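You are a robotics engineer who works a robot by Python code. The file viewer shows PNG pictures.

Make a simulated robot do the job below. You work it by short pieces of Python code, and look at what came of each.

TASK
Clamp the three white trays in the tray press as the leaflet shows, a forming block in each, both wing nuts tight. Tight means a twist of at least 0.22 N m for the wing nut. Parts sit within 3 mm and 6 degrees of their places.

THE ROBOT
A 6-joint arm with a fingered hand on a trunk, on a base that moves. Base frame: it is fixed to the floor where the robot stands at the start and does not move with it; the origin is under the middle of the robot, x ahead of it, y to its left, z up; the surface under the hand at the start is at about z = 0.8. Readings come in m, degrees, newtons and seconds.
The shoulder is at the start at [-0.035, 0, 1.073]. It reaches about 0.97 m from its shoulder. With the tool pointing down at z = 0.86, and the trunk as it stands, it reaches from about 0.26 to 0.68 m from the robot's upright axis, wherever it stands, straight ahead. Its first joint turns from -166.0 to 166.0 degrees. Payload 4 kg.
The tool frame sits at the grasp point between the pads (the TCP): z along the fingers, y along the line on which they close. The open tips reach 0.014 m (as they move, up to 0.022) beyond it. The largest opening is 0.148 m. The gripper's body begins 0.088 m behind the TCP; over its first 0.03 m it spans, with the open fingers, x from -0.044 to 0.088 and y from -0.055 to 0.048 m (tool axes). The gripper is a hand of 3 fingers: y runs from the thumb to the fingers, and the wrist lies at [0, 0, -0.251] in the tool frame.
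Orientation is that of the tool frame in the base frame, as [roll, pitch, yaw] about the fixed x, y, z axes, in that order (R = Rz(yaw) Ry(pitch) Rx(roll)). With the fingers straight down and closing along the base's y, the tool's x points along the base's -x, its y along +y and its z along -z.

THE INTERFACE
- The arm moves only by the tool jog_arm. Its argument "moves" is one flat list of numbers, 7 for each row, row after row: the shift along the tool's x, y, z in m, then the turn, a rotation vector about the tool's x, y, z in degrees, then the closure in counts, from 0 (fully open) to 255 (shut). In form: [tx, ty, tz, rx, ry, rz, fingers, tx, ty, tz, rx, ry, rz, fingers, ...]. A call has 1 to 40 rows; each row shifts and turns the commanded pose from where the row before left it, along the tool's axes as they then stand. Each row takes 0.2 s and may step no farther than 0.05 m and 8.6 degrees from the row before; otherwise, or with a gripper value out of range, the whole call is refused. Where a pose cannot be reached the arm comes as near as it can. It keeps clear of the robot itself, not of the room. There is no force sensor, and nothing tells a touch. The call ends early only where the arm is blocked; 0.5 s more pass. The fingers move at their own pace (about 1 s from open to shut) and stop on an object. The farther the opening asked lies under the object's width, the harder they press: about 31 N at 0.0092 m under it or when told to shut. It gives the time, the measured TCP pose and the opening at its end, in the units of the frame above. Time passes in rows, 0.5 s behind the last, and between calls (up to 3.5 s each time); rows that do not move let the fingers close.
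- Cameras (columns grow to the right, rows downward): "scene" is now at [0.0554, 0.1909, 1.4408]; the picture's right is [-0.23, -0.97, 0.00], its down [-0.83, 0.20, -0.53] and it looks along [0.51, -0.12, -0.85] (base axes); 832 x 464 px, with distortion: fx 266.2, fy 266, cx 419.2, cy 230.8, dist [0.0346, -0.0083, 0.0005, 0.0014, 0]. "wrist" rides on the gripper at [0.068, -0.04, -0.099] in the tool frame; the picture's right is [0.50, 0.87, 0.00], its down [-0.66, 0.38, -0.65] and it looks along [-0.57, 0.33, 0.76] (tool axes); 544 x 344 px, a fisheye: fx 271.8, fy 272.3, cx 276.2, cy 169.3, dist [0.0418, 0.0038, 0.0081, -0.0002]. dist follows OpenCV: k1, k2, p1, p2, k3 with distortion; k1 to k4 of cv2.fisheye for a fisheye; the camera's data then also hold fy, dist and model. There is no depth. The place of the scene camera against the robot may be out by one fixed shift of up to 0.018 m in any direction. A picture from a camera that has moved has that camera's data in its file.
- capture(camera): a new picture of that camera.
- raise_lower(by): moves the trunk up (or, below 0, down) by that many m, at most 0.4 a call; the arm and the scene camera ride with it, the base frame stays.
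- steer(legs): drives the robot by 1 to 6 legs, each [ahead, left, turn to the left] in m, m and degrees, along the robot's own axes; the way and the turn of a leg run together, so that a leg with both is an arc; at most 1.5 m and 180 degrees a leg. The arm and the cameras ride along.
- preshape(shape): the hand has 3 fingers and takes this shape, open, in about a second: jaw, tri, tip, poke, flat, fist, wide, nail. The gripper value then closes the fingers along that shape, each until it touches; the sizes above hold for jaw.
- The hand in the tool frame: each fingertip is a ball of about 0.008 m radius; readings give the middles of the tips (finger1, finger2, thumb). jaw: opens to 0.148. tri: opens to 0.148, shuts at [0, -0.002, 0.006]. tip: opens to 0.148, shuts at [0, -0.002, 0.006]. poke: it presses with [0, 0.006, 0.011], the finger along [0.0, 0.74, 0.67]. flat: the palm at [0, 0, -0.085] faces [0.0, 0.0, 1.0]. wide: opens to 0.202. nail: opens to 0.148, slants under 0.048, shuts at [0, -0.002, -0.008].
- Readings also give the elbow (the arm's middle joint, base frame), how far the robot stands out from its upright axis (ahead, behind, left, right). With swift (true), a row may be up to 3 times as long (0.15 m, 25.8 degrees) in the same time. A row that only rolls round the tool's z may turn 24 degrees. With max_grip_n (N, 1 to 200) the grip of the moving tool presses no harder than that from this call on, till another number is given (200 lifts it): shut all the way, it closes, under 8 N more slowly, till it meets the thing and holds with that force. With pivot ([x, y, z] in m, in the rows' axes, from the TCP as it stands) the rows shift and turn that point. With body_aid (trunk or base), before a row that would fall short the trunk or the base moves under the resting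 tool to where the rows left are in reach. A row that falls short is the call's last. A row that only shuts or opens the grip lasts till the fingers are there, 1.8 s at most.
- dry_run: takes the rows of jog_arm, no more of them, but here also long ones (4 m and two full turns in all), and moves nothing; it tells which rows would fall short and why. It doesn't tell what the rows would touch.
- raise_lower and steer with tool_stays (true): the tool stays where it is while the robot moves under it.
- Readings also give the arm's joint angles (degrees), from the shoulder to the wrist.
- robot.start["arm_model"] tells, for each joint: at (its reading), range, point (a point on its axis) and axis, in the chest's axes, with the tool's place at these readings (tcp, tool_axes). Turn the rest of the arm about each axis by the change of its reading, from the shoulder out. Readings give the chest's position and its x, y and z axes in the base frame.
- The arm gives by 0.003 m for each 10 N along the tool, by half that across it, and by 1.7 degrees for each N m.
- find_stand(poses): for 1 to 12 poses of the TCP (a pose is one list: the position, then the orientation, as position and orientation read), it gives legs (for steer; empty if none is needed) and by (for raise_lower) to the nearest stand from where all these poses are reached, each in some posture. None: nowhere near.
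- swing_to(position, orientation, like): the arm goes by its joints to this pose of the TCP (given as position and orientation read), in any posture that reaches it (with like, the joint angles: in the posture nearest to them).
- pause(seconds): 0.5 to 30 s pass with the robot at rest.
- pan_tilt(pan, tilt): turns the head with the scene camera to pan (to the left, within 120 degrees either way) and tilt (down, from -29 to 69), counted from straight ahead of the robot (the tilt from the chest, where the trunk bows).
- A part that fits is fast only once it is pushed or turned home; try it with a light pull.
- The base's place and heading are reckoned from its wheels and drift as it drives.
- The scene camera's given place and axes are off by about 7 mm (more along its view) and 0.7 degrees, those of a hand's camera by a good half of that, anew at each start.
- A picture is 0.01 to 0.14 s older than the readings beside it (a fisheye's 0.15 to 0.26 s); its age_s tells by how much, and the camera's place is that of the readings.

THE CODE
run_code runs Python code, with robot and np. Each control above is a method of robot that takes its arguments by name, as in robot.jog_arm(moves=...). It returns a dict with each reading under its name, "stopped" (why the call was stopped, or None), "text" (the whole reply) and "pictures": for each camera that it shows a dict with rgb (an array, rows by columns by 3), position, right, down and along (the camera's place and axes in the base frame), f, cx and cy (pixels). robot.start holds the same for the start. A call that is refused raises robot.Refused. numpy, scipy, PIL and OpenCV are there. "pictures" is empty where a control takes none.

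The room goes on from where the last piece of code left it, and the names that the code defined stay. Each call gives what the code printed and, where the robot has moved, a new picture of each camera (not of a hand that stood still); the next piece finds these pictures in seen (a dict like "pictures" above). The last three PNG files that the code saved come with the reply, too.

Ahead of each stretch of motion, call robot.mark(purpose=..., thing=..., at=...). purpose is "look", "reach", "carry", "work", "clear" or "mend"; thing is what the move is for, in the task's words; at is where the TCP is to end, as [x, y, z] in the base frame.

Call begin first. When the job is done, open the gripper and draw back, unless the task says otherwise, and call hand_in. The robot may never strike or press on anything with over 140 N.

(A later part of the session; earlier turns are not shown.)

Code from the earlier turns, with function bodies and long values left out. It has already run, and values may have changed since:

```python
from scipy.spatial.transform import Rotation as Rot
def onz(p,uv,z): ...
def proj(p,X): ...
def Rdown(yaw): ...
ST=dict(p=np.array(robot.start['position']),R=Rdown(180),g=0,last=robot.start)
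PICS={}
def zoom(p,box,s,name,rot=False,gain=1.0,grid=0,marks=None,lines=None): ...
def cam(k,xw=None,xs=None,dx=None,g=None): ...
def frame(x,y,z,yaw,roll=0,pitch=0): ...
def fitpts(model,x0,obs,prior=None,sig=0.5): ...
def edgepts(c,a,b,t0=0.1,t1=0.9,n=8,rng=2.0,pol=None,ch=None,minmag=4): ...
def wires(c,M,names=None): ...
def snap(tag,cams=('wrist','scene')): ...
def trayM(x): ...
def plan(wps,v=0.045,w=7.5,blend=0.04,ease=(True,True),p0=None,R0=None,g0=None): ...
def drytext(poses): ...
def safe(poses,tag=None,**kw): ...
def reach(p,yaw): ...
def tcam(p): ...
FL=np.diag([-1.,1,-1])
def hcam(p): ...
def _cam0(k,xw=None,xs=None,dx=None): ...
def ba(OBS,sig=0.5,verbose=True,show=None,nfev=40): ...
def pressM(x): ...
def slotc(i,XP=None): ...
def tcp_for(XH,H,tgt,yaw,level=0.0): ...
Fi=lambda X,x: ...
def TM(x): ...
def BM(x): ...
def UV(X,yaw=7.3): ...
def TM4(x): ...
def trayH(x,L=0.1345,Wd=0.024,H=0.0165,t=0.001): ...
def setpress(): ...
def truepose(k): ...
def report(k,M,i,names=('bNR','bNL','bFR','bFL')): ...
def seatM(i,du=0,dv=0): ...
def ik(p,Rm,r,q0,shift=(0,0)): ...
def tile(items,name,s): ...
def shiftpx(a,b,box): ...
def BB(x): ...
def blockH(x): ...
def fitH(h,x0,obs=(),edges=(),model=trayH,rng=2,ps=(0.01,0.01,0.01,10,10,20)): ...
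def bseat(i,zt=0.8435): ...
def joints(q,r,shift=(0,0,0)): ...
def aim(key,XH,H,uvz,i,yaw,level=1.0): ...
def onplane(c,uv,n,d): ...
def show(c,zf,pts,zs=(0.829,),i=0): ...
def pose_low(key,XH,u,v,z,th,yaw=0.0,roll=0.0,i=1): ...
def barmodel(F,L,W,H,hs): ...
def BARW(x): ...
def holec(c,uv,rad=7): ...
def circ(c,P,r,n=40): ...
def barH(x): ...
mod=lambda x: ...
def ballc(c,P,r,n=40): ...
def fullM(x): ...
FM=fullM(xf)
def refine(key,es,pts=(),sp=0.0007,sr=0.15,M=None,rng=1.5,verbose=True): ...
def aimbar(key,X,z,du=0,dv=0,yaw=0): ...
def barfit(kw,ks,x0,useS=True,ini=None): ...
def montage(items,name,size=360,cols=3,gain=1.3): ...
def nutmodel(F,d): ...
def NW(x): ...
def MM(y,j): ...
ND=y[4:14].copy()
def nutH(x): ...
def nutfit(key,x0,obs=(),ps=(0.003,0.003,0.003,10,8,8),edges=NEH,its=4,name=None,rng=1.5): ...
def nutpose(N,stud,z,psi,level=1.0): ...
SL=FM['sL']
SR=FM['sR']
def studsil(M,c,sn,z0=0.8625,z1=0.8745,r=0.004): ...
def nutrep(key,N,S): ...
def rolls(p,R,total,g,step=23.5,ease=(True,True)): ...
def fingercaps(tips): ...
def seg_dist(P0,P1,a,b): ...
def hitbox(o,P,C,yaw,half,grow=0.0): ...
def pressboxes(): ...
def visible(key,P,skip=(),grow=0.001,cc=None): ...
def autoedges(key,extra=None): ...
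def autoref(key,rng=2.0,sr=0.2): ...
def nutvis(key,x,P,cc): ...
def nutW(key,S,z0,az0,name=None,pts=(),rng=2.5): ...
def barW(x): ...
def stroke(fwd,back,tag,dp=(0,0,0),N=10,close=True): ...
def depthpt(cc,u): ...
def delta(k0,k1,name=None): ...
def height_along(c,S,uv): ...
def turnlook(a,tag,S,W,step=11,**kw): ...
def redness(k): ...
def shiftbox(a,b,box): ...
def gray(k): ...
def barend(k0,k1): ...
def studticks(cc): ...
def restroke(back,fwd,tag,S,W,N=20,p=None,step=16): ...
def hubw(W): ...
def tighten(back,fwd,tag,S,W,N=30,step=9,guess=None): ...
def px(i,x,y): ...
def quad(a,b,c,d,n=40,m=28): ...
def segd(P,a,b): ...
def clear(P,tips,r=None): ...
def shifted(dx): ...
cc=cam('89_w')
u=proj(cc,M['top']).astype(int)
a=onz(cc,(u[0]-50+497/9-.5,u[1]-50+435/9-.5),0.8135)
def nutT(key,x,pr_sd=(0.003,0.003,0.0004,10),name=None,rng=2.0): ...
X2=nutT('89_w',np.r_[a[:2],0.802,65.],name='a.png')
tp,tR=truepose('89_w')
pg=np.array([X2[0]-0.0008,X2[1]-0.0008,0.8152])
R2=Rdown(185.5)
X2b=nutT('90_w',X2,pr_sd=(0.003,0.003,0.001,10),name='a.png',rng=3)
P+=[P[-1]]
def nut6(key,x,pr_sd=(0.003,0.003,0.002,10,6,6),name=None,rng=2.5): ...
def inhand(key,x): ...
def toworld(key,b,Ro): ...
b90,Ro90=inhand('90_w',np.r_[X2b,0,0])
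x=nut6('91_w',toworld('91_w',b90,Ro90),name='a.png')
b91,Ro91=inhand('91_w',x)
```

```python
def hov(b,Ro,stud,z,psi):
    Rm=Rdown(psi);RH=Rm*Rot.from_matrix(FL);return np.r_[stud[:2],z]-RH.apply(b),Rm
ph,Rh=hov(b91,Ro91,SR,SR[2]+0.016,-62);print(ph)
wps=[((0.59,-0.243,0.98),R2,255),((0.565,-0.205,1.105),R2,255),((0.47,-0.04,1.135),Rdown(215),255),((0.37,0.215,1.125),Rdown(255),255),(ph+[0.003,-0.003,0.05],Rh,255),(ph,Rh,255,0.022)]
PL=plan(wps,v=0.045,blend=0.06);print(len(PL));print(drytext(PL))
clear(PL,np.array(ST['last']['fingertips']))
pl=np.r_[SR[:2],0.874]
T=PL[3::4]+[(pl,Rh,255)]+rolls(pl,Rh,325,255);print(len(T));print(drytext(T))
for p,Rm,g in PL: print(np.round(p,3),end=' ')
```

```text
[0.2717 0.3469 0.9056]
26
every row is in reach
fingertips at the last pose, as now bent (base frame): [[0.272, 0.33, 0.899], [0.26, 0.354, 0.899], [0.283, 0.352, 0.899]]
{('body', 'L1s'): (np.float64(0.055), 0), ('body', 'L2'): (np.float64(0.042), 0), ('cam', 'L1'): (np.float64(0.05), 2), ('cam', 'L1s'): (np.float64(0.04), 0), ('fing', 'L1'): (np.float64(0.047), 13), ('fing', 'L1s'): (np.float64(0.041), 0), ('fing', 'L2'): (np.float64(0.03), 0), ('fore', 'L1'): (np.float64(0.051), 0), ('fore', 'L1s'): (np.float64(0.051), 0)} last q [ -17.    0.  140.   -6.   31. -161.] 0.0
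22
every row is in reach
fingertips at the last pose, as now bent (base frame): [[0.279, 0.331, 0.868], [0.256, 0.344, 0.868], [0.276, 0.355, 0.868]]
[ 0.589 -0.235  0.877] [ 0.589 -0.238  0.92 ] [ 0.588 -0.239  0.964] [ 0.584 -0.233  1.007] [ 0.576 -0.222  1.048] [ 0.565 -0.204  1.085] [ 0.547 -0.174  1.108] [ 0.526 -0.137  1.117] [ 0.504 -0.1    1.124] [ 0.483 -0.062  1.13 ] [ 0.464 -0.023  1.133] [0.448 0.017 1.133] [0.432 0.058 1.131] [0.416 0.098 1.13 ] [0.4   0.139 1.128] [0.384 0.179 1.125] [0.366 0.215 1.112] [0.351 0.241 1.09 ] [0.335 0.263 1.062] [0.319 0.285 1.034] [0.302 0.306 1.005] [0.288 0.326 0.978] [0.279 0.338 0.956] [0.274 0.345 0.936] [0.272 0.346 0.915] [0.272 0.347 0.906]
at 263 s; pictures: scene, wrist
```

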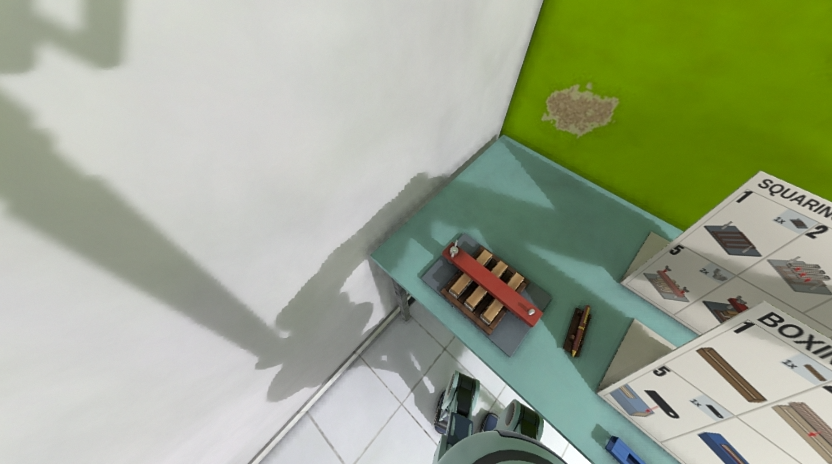

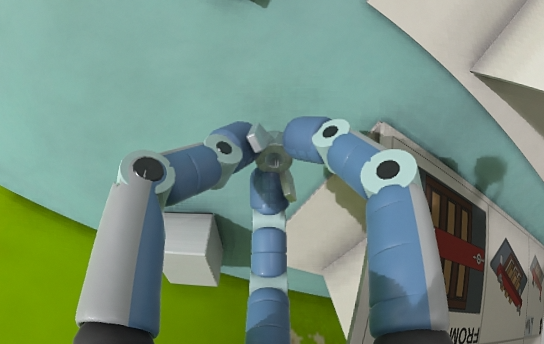

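```python
robot.mark(purpose='carry',thing='wing nut',at=[float(x) for x in ph])
r=safe(PL+[PL[-1]],'carry nut2')
snap('92')
ob=autoref('92_w',sr=0.5)
x=nut6('92_w',toworld('92_w',b91,Ro91),name='a.png');b92,Ro92=inhand('92_w',x);print(b92*1000,Ro92.as_euler('xyz',degrees=True),'bottom-stud',(x[:3]-SR)*1000)
cc=cam('92_w');zoom(cc,(130,0,430,260),4,'b.png',gain=1.3,lines=wires(cc,FM,set(n for n,u in ob)|{n for n in FM if n.startswith('sR') and n!='sR'}))
```

```text
t 268.8 stop None pos [0.273  0.3461 0.9039] ori [-180.    -0.   -61.7] open 0.0118 q [-17.4, 0.5, 0.0, 140.1, -5.8, 30.2, -161.3]
   err mm [ 1.3 -0.7 -1.7] deg [ 0.  -0.   0.3] tips [[0.0138, 0.0091, 0.0069], [-0.013, 0.0079, 0.0056], [-0.0009, -0.0102, 0.0048]] chest [0.0132, 0.1317, 1.0775]
92_w n 32 rms 0.46 true-cmd mm [ 1.66  0.46 -0.99] deg [-0.12 -0.    0.39]
92_w [  0.2715   0.3452   0.8926 174.3568  -0.4762   1.9052] sd [0.0005 0.0003 0.0007 0.283  0.6114 0.4441] rms 0.38 29
[ -0.9309   2.7101 -11.9848] [-0.5995  1.8883 55.9587] bottom-stud [ 2.0039  0.1082 16.33  ]
at 269 s; pictures: scene, wrist, a.png, b.png
```

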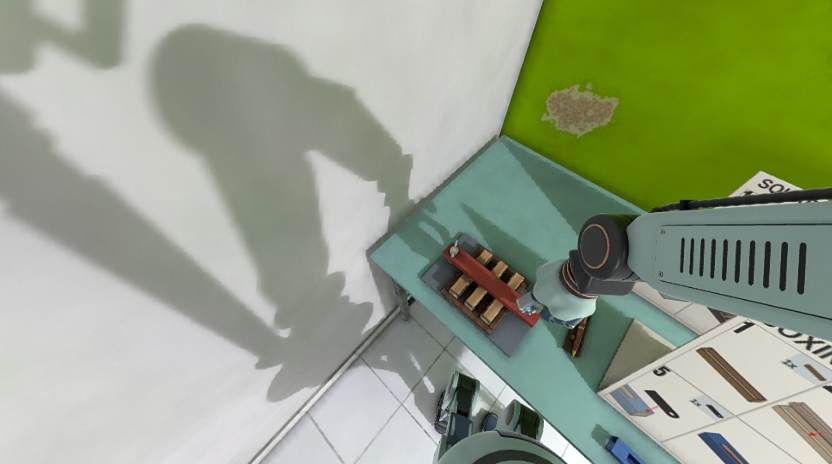

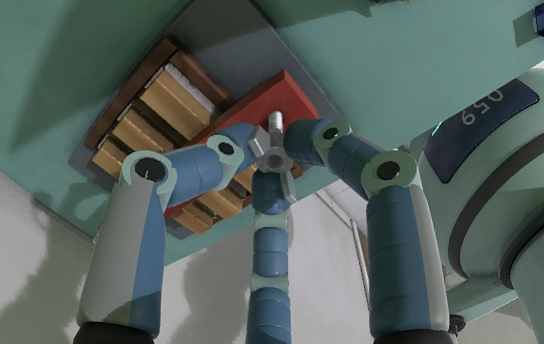

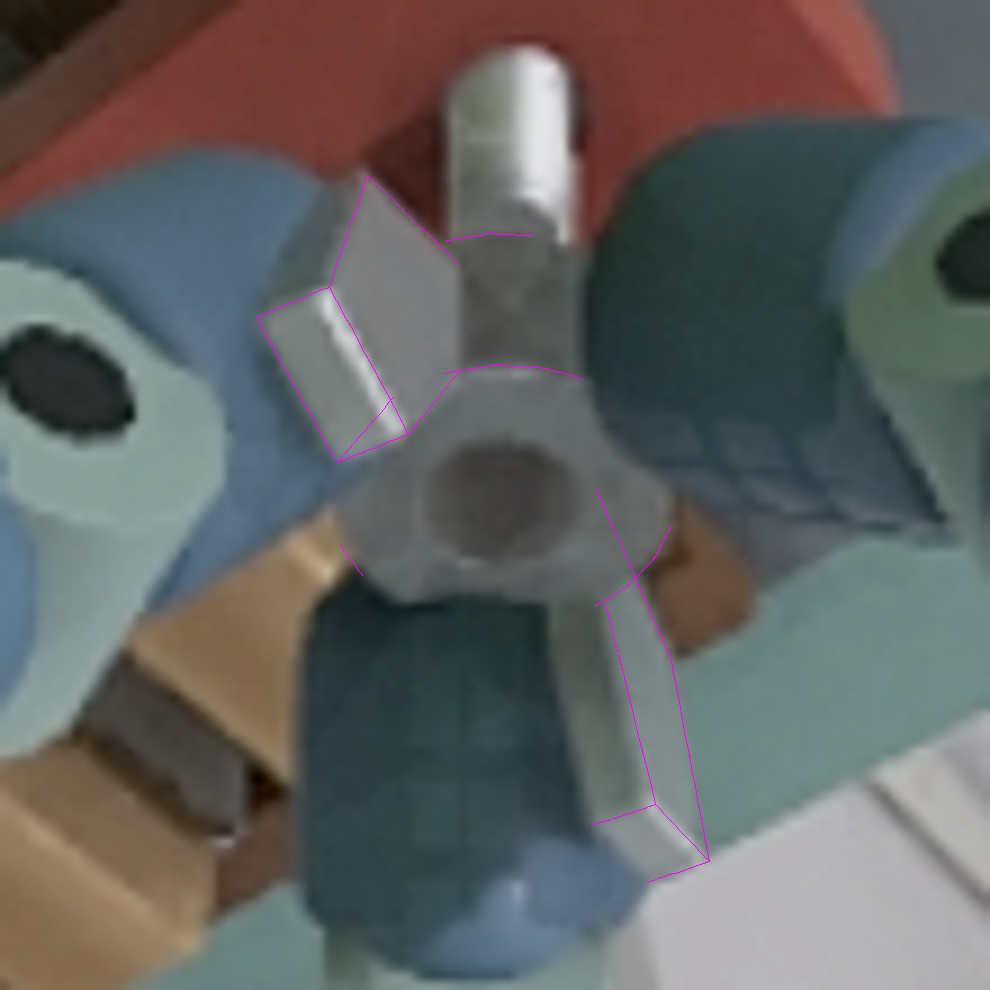

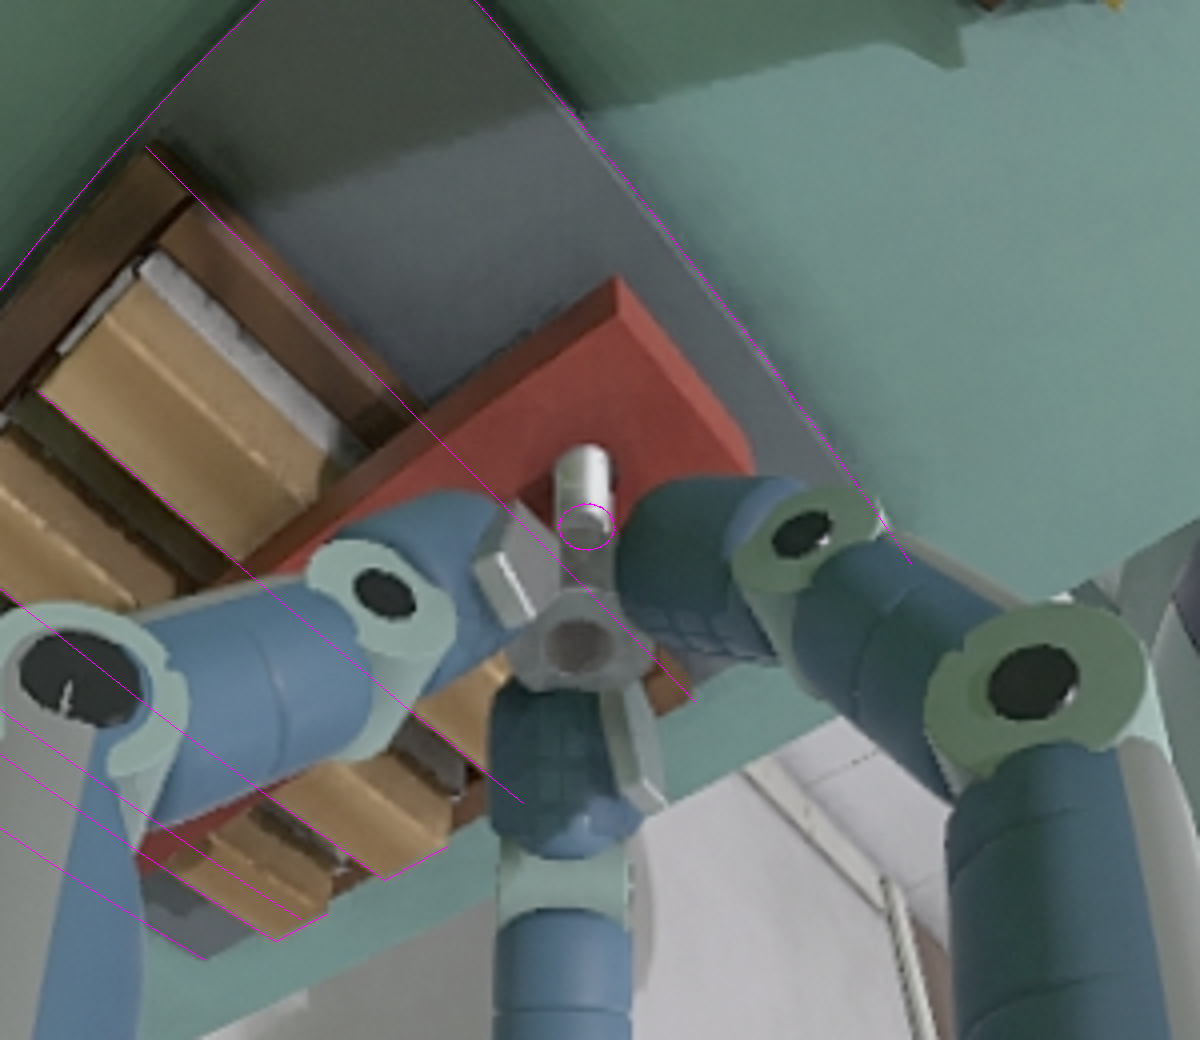

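```python
x0=toworld('92_w',np.array([-0.0005,0.0029,-0.0131]),Ro91)
x=nut6('92_w',x0,pr_sd=(0.003,0.003,0.0003,10,6,6));b92,Ro92=inhand('92_w',x);print(b92*1000,Ro92.as_euler('xyz',degrees=True),'bottom-stud',(x[:3]-SR)*1000)
SRe=SR+[0.0002,0.0003,0];e=x[:3]-SRe;print(e*1000)
p1=ST['p']-np.r_[e[:2],0];p1[2]=ST['p'][2]-e[2]-0.005
robot.mark(purpose='carry',thing='wing nut',at=[float(x) for x in p1])
P=[(np.r_[p1[:2],z],Rh,255) for z in (p1[2]+0.016,p1[2]+0.0105,p1[2]+0.007,p1[2]+0.0045,p1[2]+0.002,p1[2],p1[2])]
r=safe(P,'nut2 on')
snap('93');ob=autoref('93_w',sr=0.5)
x=nut6('93_w',toworld('93_w',b92,Ro92),pr_sd=(0.003,0.003,0.0006,10,6,6),name='a.png');b93,Ro93=inhand('93_w',x);print(b93*1000,Ro93.as_euler('xyz',degrees=True),'bottom-stud',(x[:3]-SR)*1000)
```

```text
92_w [  0.2708   0.3455   0.8918 174.509   -0.1306   1.6135] sd [0.0003 0.0002 0.0004 0.2666 0.563  0.4528] rms 0.42 28
[ -0.3868   3.1543 -12.8582] [-0.2539  1.597  56.1115] bottom-stud [ 1.3545  0.3737 15.4559]
[ 1.1545  0.0737 15.4559]
t 270.3 stop None pos [0.2712 0.3465 0.8848] ori [-180.    -0.   -61.7] open 0.0118 q [-17.4, 3.5, 0.0, 141.1, -6.6, 26.2, -160.4]
   err mm [ 0.6 -0.3 -0.4] deg [ 0.  -0.   0.3] tips [[0.0138, 0.0091, 0.0069], [-0.013, 0.0079, 0.0056], [-0.0009, -0.0102, 0.0048]] chest [0.0133, 0.1318, 1.0775]
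93_w n 33 rms 0.4 true-cmd mm [1.68 0.22 0.06] deg [-0.29 -0.01  0.38]
93_w [  0.27     0.345    0.8727 174.3569   0.0058   2.0042] sd [0.0004 0.0002 0.0005 0.2596 0.5502 0.4414] rms 0.39 27
[ -0.6505   2.9276 -12.5675] [-0.284   1.9691 55.9707] bottom-stud [ 0.5466 -0.0983 -3.66  ]
at 270 s; pictures: scene, wrist, a.png
```

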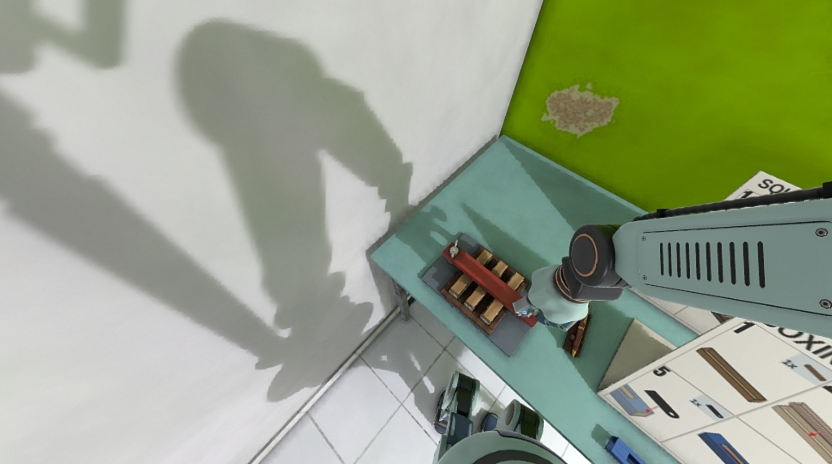

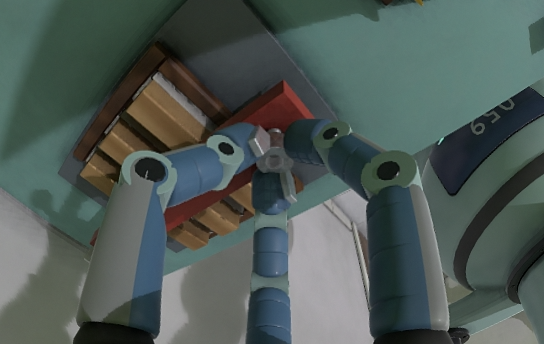

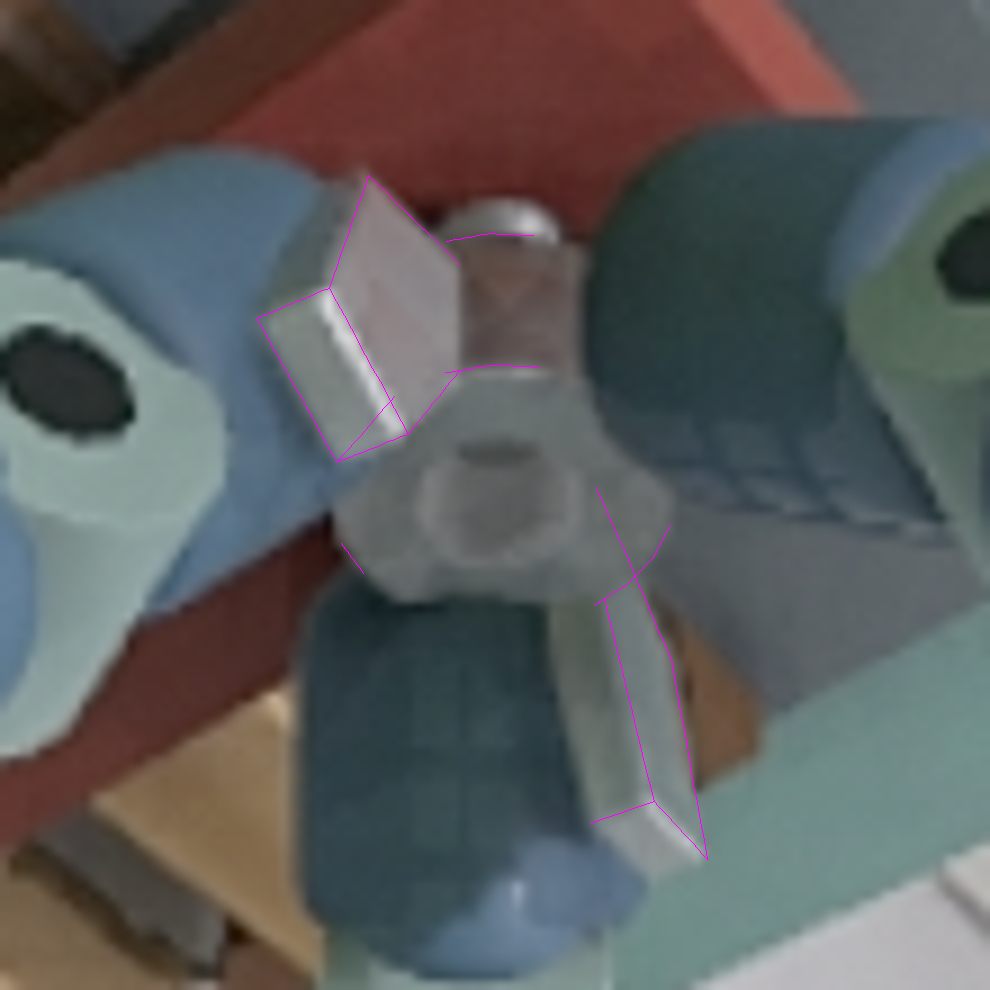

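```python
p2=ST['p']+[-0.0004,0.0002,-0.0074]
robot.mark(purpose='carry',thing='wing nut',at=[float(x) for x in p2])
P=[(p2+[0,0,z],Rh,255) for z in (0.005,0.0028,0.0012,0,0)]
r=safe(P,'nut2 on')
snap('94');ob=autoref('94_w',sr=0.5)
x=nut6('94_w',toworld('94_w',b93+[0,0,0.0003],Ro93),pr_sd=(0.003,0.003,0.001,10,6,6),name='a.png');b94,Ro94=inhand('94_w',x);print(b94*1000,Ro94.as_euler('xyz',degrees=True),'bottom-stud',(x[:3]-SR)*1000)
montage([('63_w',SL-[0,0,0.002],30),('94_w',SR-[0,0,0.002],30)],'b.png',size=520,cols=2)
```

```text
t 271.4 stop None pos [0.271  0.3472 0.8788] ori [-179.9   -0.   -61.7] open 0.0119 q [-17.3, 4.5, 0.0, 141.3, -6.9, 25.0, -160.2]
   err mm [0.8 0.2 1. ] deg [ 0.  -0.1  0.3] tips [[0.0138, 0.0091, 0.0069], [-0.013, 0.0079, 0.0056], [-0.0004, -0.0118, 0.0057]] chest [0.0133, 0.1318, 1.0775]
94_w n 29 rms 0.46 true-cmd mm [0.37 0.35 1.12] deg [-0.1  -0.23 -0.18]
94_w [  0.2685   0.3453   0.867  173.6846  -0.6627   0.6311] sd [0.0004 0.0002 0.0004 0.2607 0.4829 0.4154] rms 0.31 33
[ -0.8271   2.7757 -11.8766] [-0.7418  0.3904 55.8623] bottom-stud [-0.9235  0.2162 -9.3237]
at 271 s; pictures: scene, wrist, a.png, b.png
```

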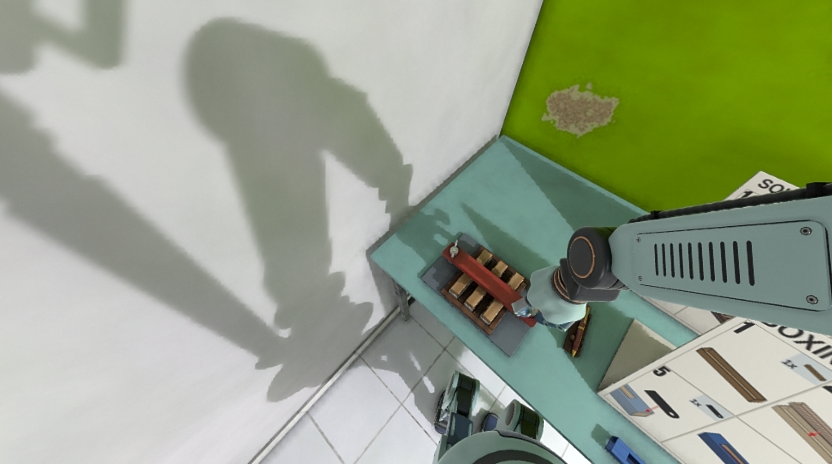

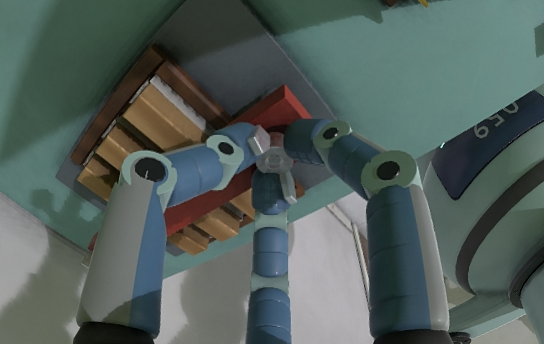

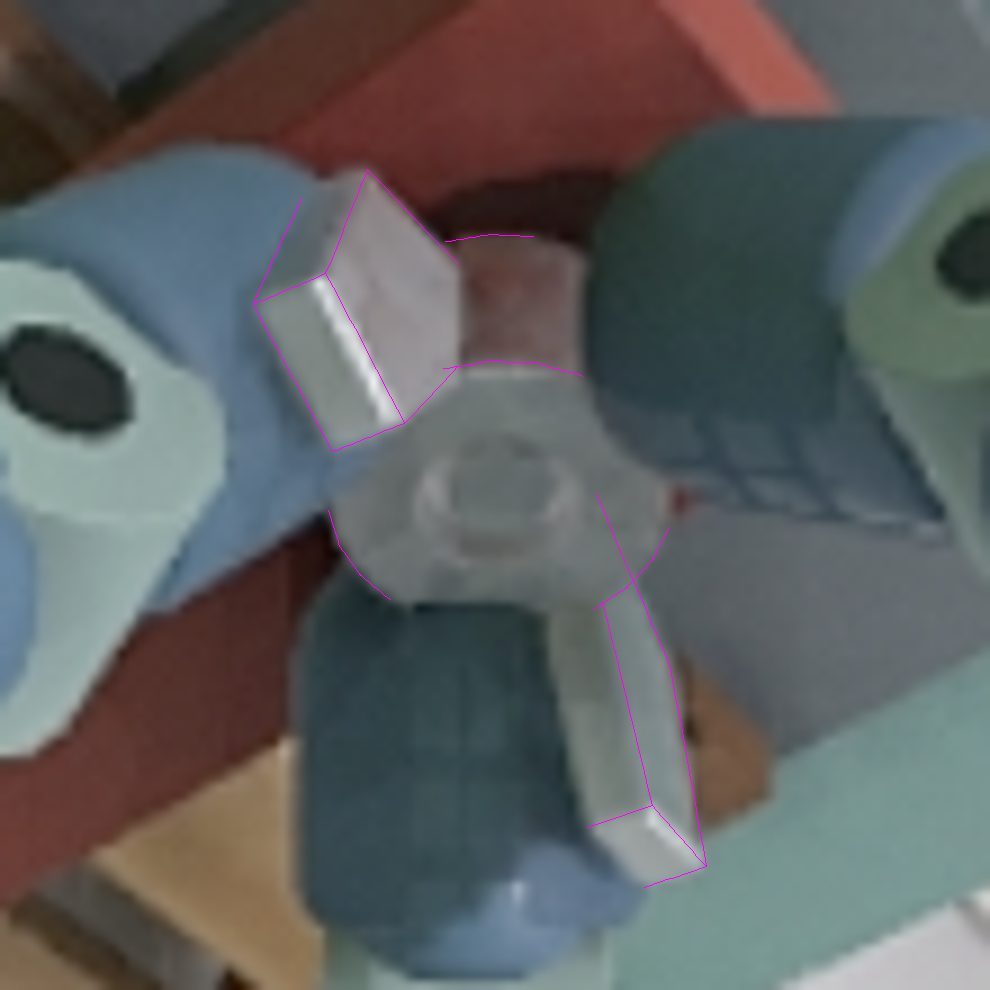

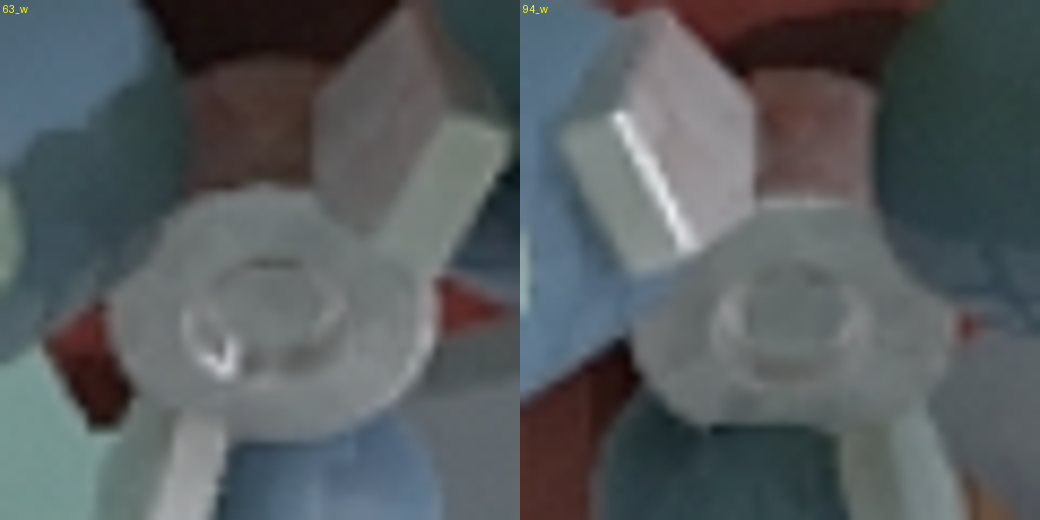

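```python
cR=np.array([0.2684,0.3449]);z0=ST['p'][2];R0=ST['R']
robot.mark(purpose='work',thing='wing nut',at=[float(cR[0]),float(cR[1]),0.8765])
P=[];Q=rolls(ST['p'],R0,326,255)
for i,(p,Rm,g) in enumerate(Q):
    f=(i+1)/len(Q);RH=Rm*Rot.from_matrix(FL);o=RH.apply(np.r_[b94[:2],0])*(1-0.4*f)
    P.append((np.r_[cR-o[:2],z0-0.0012*f],Rm,255))
r=safe(P+[P[-1],P[-1]],'nut2 turn1')
snap('95');autoref('95_w',sr=0.5);V95=nutW('95_w',SR,0.866,173.7-322,'a.png')
montage([('64_w',SL-[0,0,0.002],30),('95_w',SR-[0,0,0.002],30)],'b.png',size=520,cols=2)
```

```text
t 274.9 stop None pos [0.2694 0.3471 0.8766] ori [-179.7    0.3  -27.9] open 0.0124 q [-17.2, 4.7, 0.0, 141.6, -6.2, 24.4, 165.3]
   err mm [0.7 0.5 0.1] deg [0.4 0.1 0.1] tips [[0.0127, 0.0087, 0.0046], [-0.013, 0.0079, 0.0056], [-0.0004, -0.0118, 0.0057]] chest [0.0131, 0.132, 1.0775]
95_w n 26 rms 0.3 true-cmd mm [2.37 0.64 0.84] deg [ 0.19 -0.07  0.49]
95_w nut z 0.8649 +-0.41 mm az -148.7 lat [ 0.25 -0.04] wing in tool 121.2 TCP-stud [1.66 2.16 1.08] rms 0.45 23
at 275 s; pictures: scene, wrist, a.png, b.png
```

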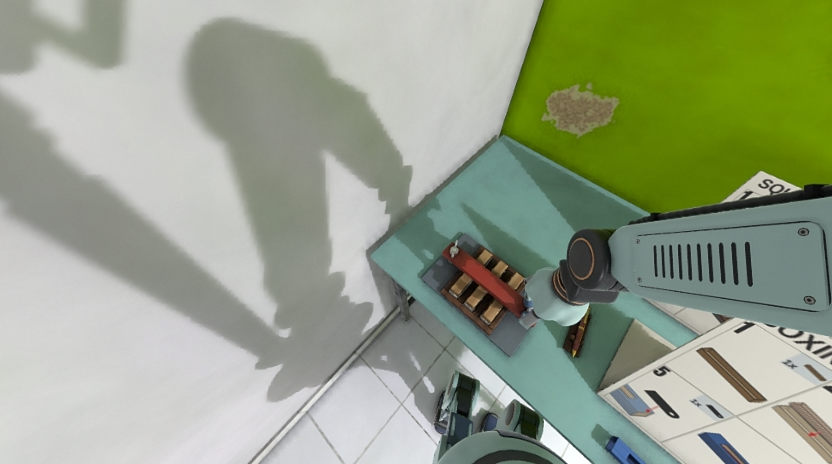

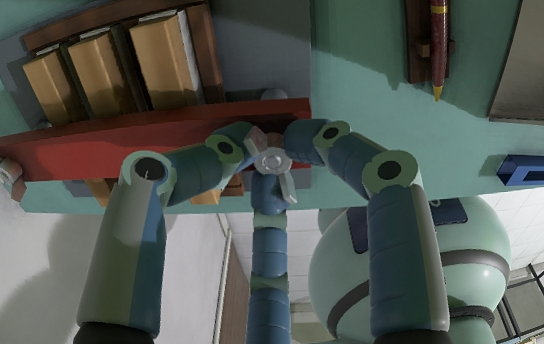

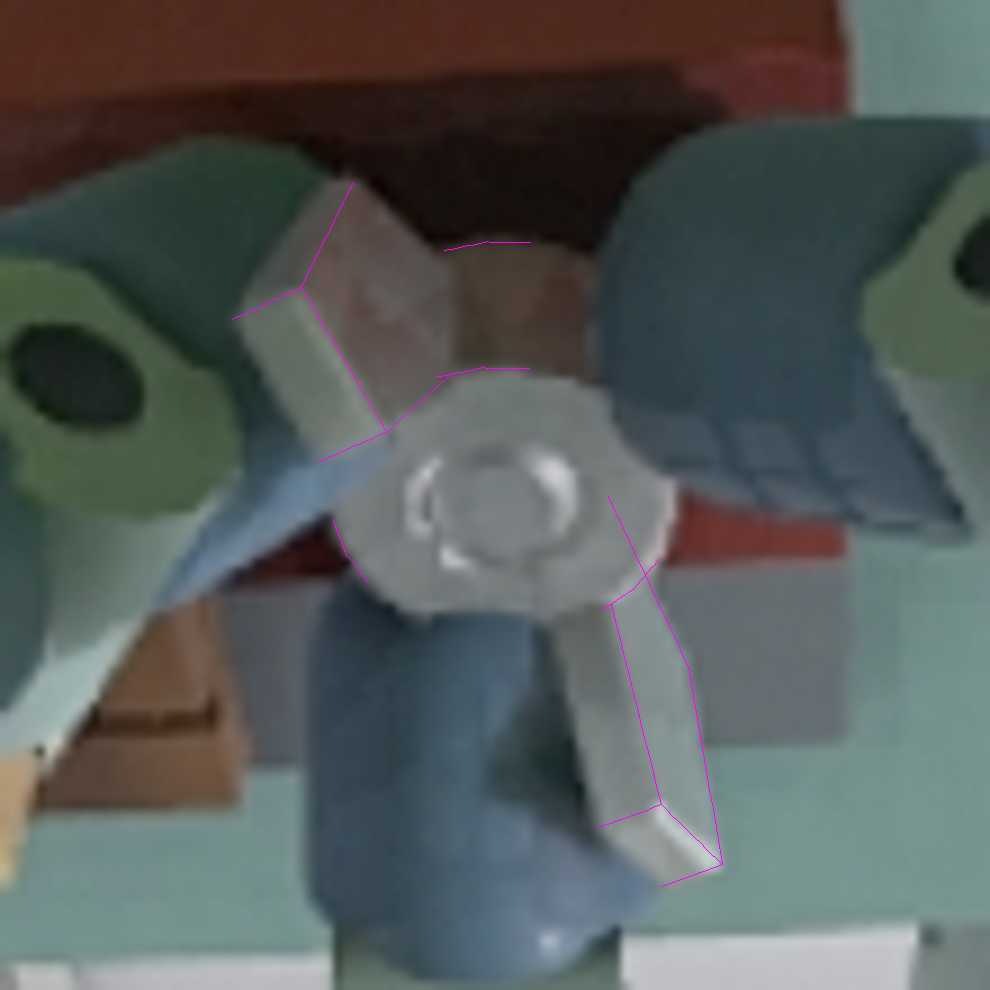

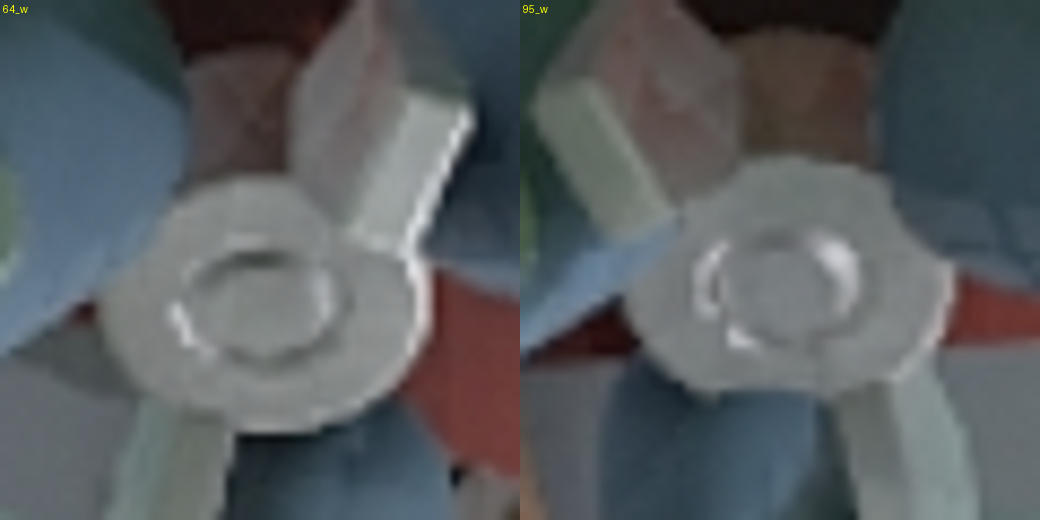

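```python
def longstroke(back,fwd,tag,S,W,N,p,lag=0,step=23.5,name='a.png'):
    p0=np.array(p,float);R0=ST['R']
    P=[(ST['p'].copy(),R0,160)]+rolls(p0,R0,-back,160);R1=P[-1][1]
    P+=[(p0,R1,255)]+rolls(p0,R1,fwd,255,step=step);P+=[P[-1],P[-1]]
    r=safe(P,'nut stroke',max_grip_n=N)
    if not r: return W
    snap(tag);autoref(tag+'_w',sr=0.5)
    zoom(PICS[tag+'_w'],(203,97,333,227),7.5,'b.png',gain=1.3)
    return nutW(tag+'_w',S,W[2]-0.00125*fwd/360,W[3]-fwd+lag,name)
pc=np.r_[cR,0.8755]
robot.mark(purpose='work',thing='wing nut',at=[float(x) for x in pc])
V96=longstroke(302,302,'96',SR,V95,12,pc,lag=22)
```

```text
Traceback (most recent call last):
  File "code196", line 12, in <module>
    V96=longstroke(302,302,'96',SR,V95,12,pc,lag=22)
  File "code196", line 5, in longstroke
    r=safe(P,'nut stroke',max_grip_n=N)
  File "code34", line 31, in safe
    return run(poses,tag,**kw)
  File "code5", line 44, in run
    r=robot.jog_arm(moves=[x for row in rows[i:i+40] for x in row],**kw)
Refused: row 2 steps farther than a row can; nothing moved
at 275 s; pictures: scene, wrist
```

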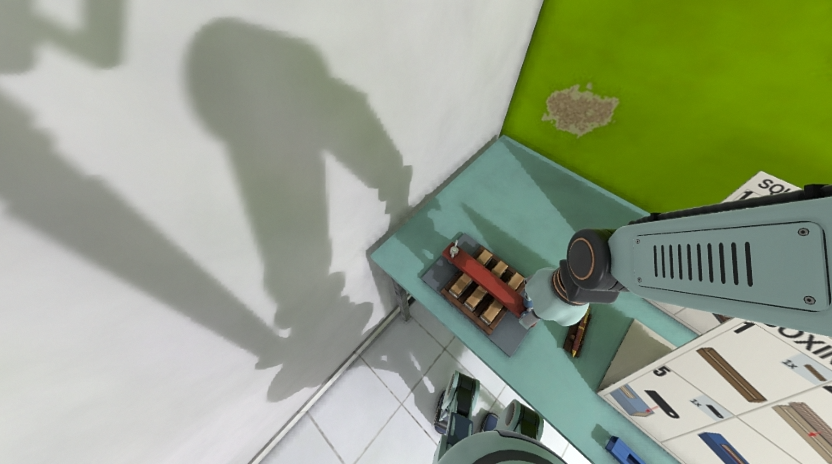

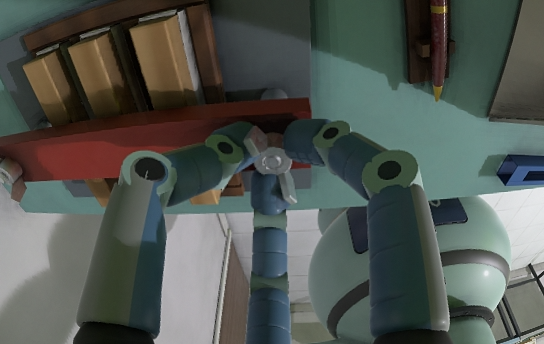

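```python
def longstroke(back,fwd,tag,S,W,N,p,lag=0,step=23.5,name='a.png',opened=False):
    p0=np.array(p,float);R0=ST['R'];Rs=R0*Rot.from_rotvec([0,0,-8],degrees=True)
    P=([] if opened else [(ST['p'].copy(),R0,160)])+[(p0,Rs,160)]+rolls(p0,Rs,-(back-8),160,ease=(False,True));R1=P[-1][1]
    P+=[(p0,R1,255)]+rolls(p0,R1,fwd,255,step=step);P+=[P[-1],P[-1]]
    r=safe(P,'nut stroke',max_grip_n=N)
    if not r: return W
    snap(tag);autoref(tag+'_w',sr=0.5)
    zoom(PICS[tag+'_w'],(203,97,333,227),7.5,'b.png',gain=1.3)
    return nutW(tag+'_w',S,W[2]-0.00125*fwd/360,W[3]-fwd+lag,name)
V96=longstroke(302,302,'96',SR,V95,12,pc,lag=22)
```

```text
t 284.6 stop None pos [0.2699 0.3455 0.8738] ori [-179.7    0.2  -28. ] open 0.0124 q [-17.1, 5.1, 0.0, 141.8, -6.5, 23.7, 165.6]
   err mm [ 1.5  0.6 -1.7] deg [ 0.3  0.  -0. ] tips [[0.0137, 0.0056, 0.0048], [-0.0135, 0.0063, 0.0053], [0.0001, -0.013, 0.0063]] chest [0.0135, 0.132, 1.0775]
96_w n 26 rms 0.35 true-cmd mm [ 2.53  1.17 -1.06] deg [ 0.14 -0.13  0.14]
96_w nut z 0.8647 +-0.26 mm az -438.3 lat [ 0.03 -0.24] wing in tool 50.4 TCP-stud [ 1.48  0.98 -1.87] rms 0.3 16
at 285 s; pictures: scene, wrist, b.png, a.png
```

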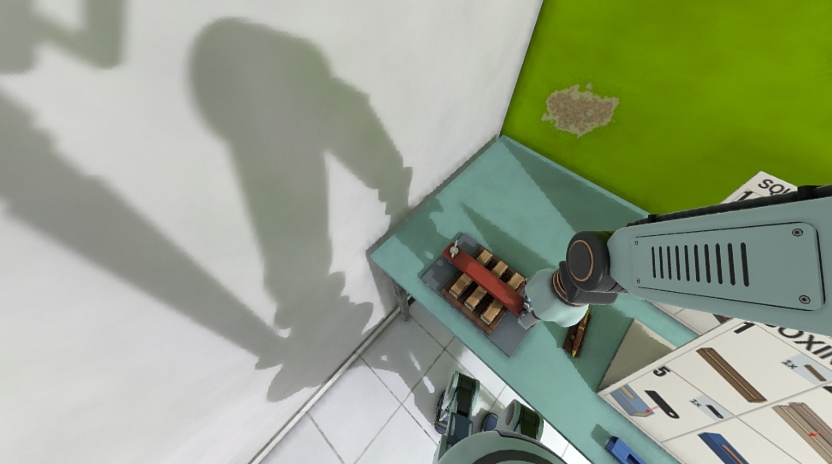

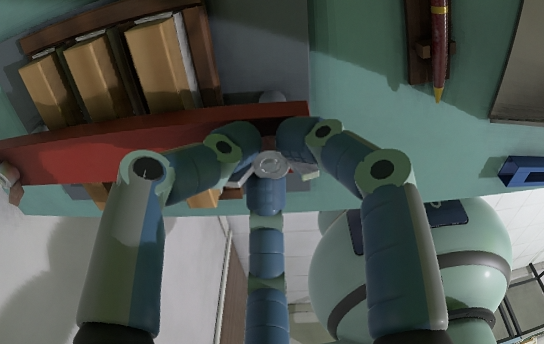

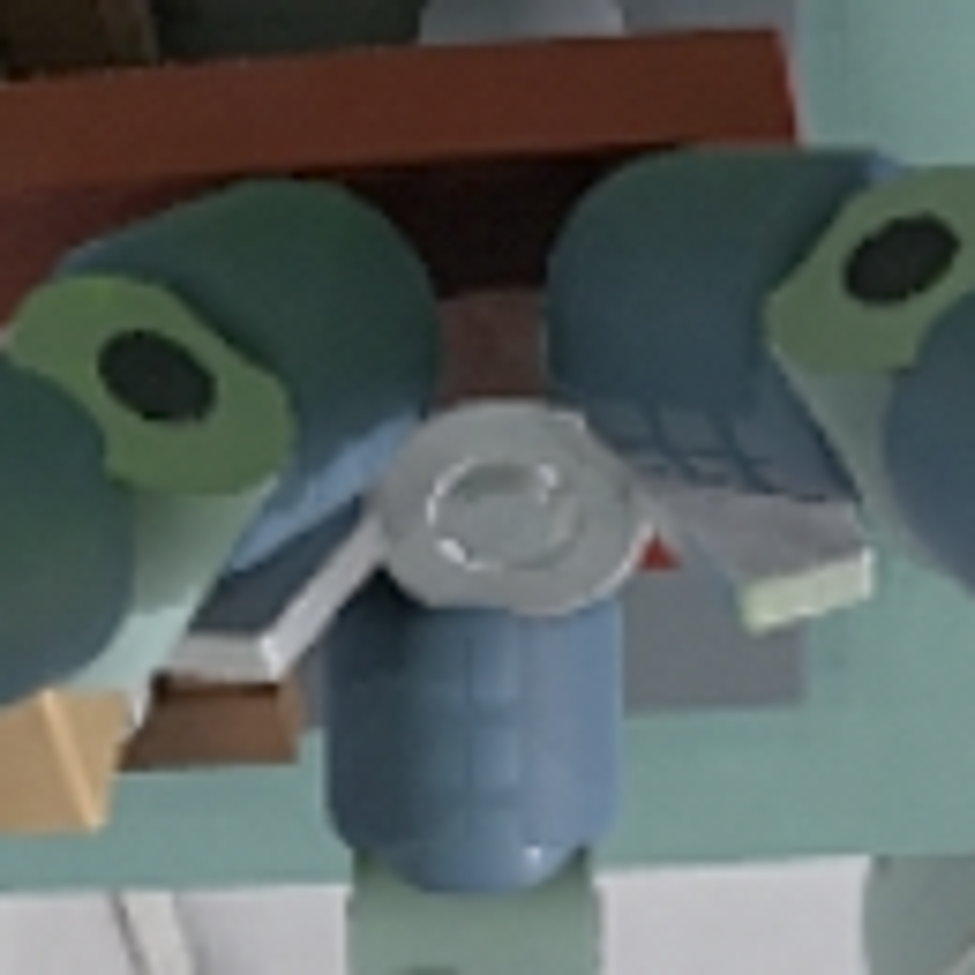

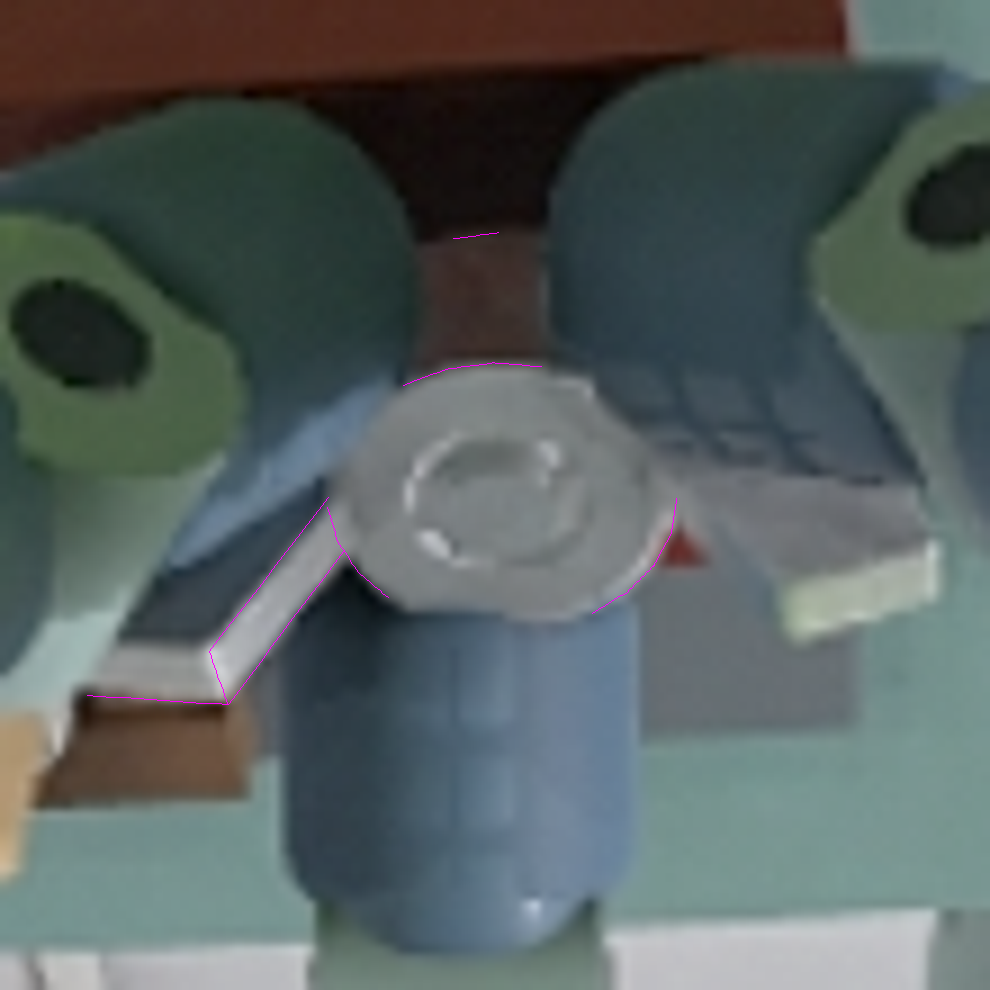

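```python
pc=np.r_[cR+[-0.0003,-0.0002],0.8755]
V97=longstroke(312,312,'97',SR,V96,12,pc,lag=15)
```

```text
t 294.5 stop None pos [0.2701 0.3428 0.8739] ori [-179.9   -0.1  -27.9] open 0.0137 q [-17.0, 4.9, 0.0, 142.1, -7.3, 23.7, 166.2]
   err mm [ 2.  -1.9 -1.6] deg [ 0.1 -0.1  0.1] tips [[0.0112, 0.0045, 0.0061], [-0.0111, 0.0087, 0.0048], [-0.0005, -0.0145, 0.0055]] chest [0.0138, 0.1314, 1.0775]
97_w n 26 rms 0.28 true-cmd mm [ 2.03 -0.91 -1.69] deg [ 0.04 -0.41  0.12]
97_w nut z 0.8640 +-0.31 mm az -730.6 lat [-0.09  0.1 ] wing in tool 162.8 TCP-stud [ 0.68 -1.3  -2.51] rms 0.32 22
at 295 s; pictures: scene, wrist, b.png, a.png
```

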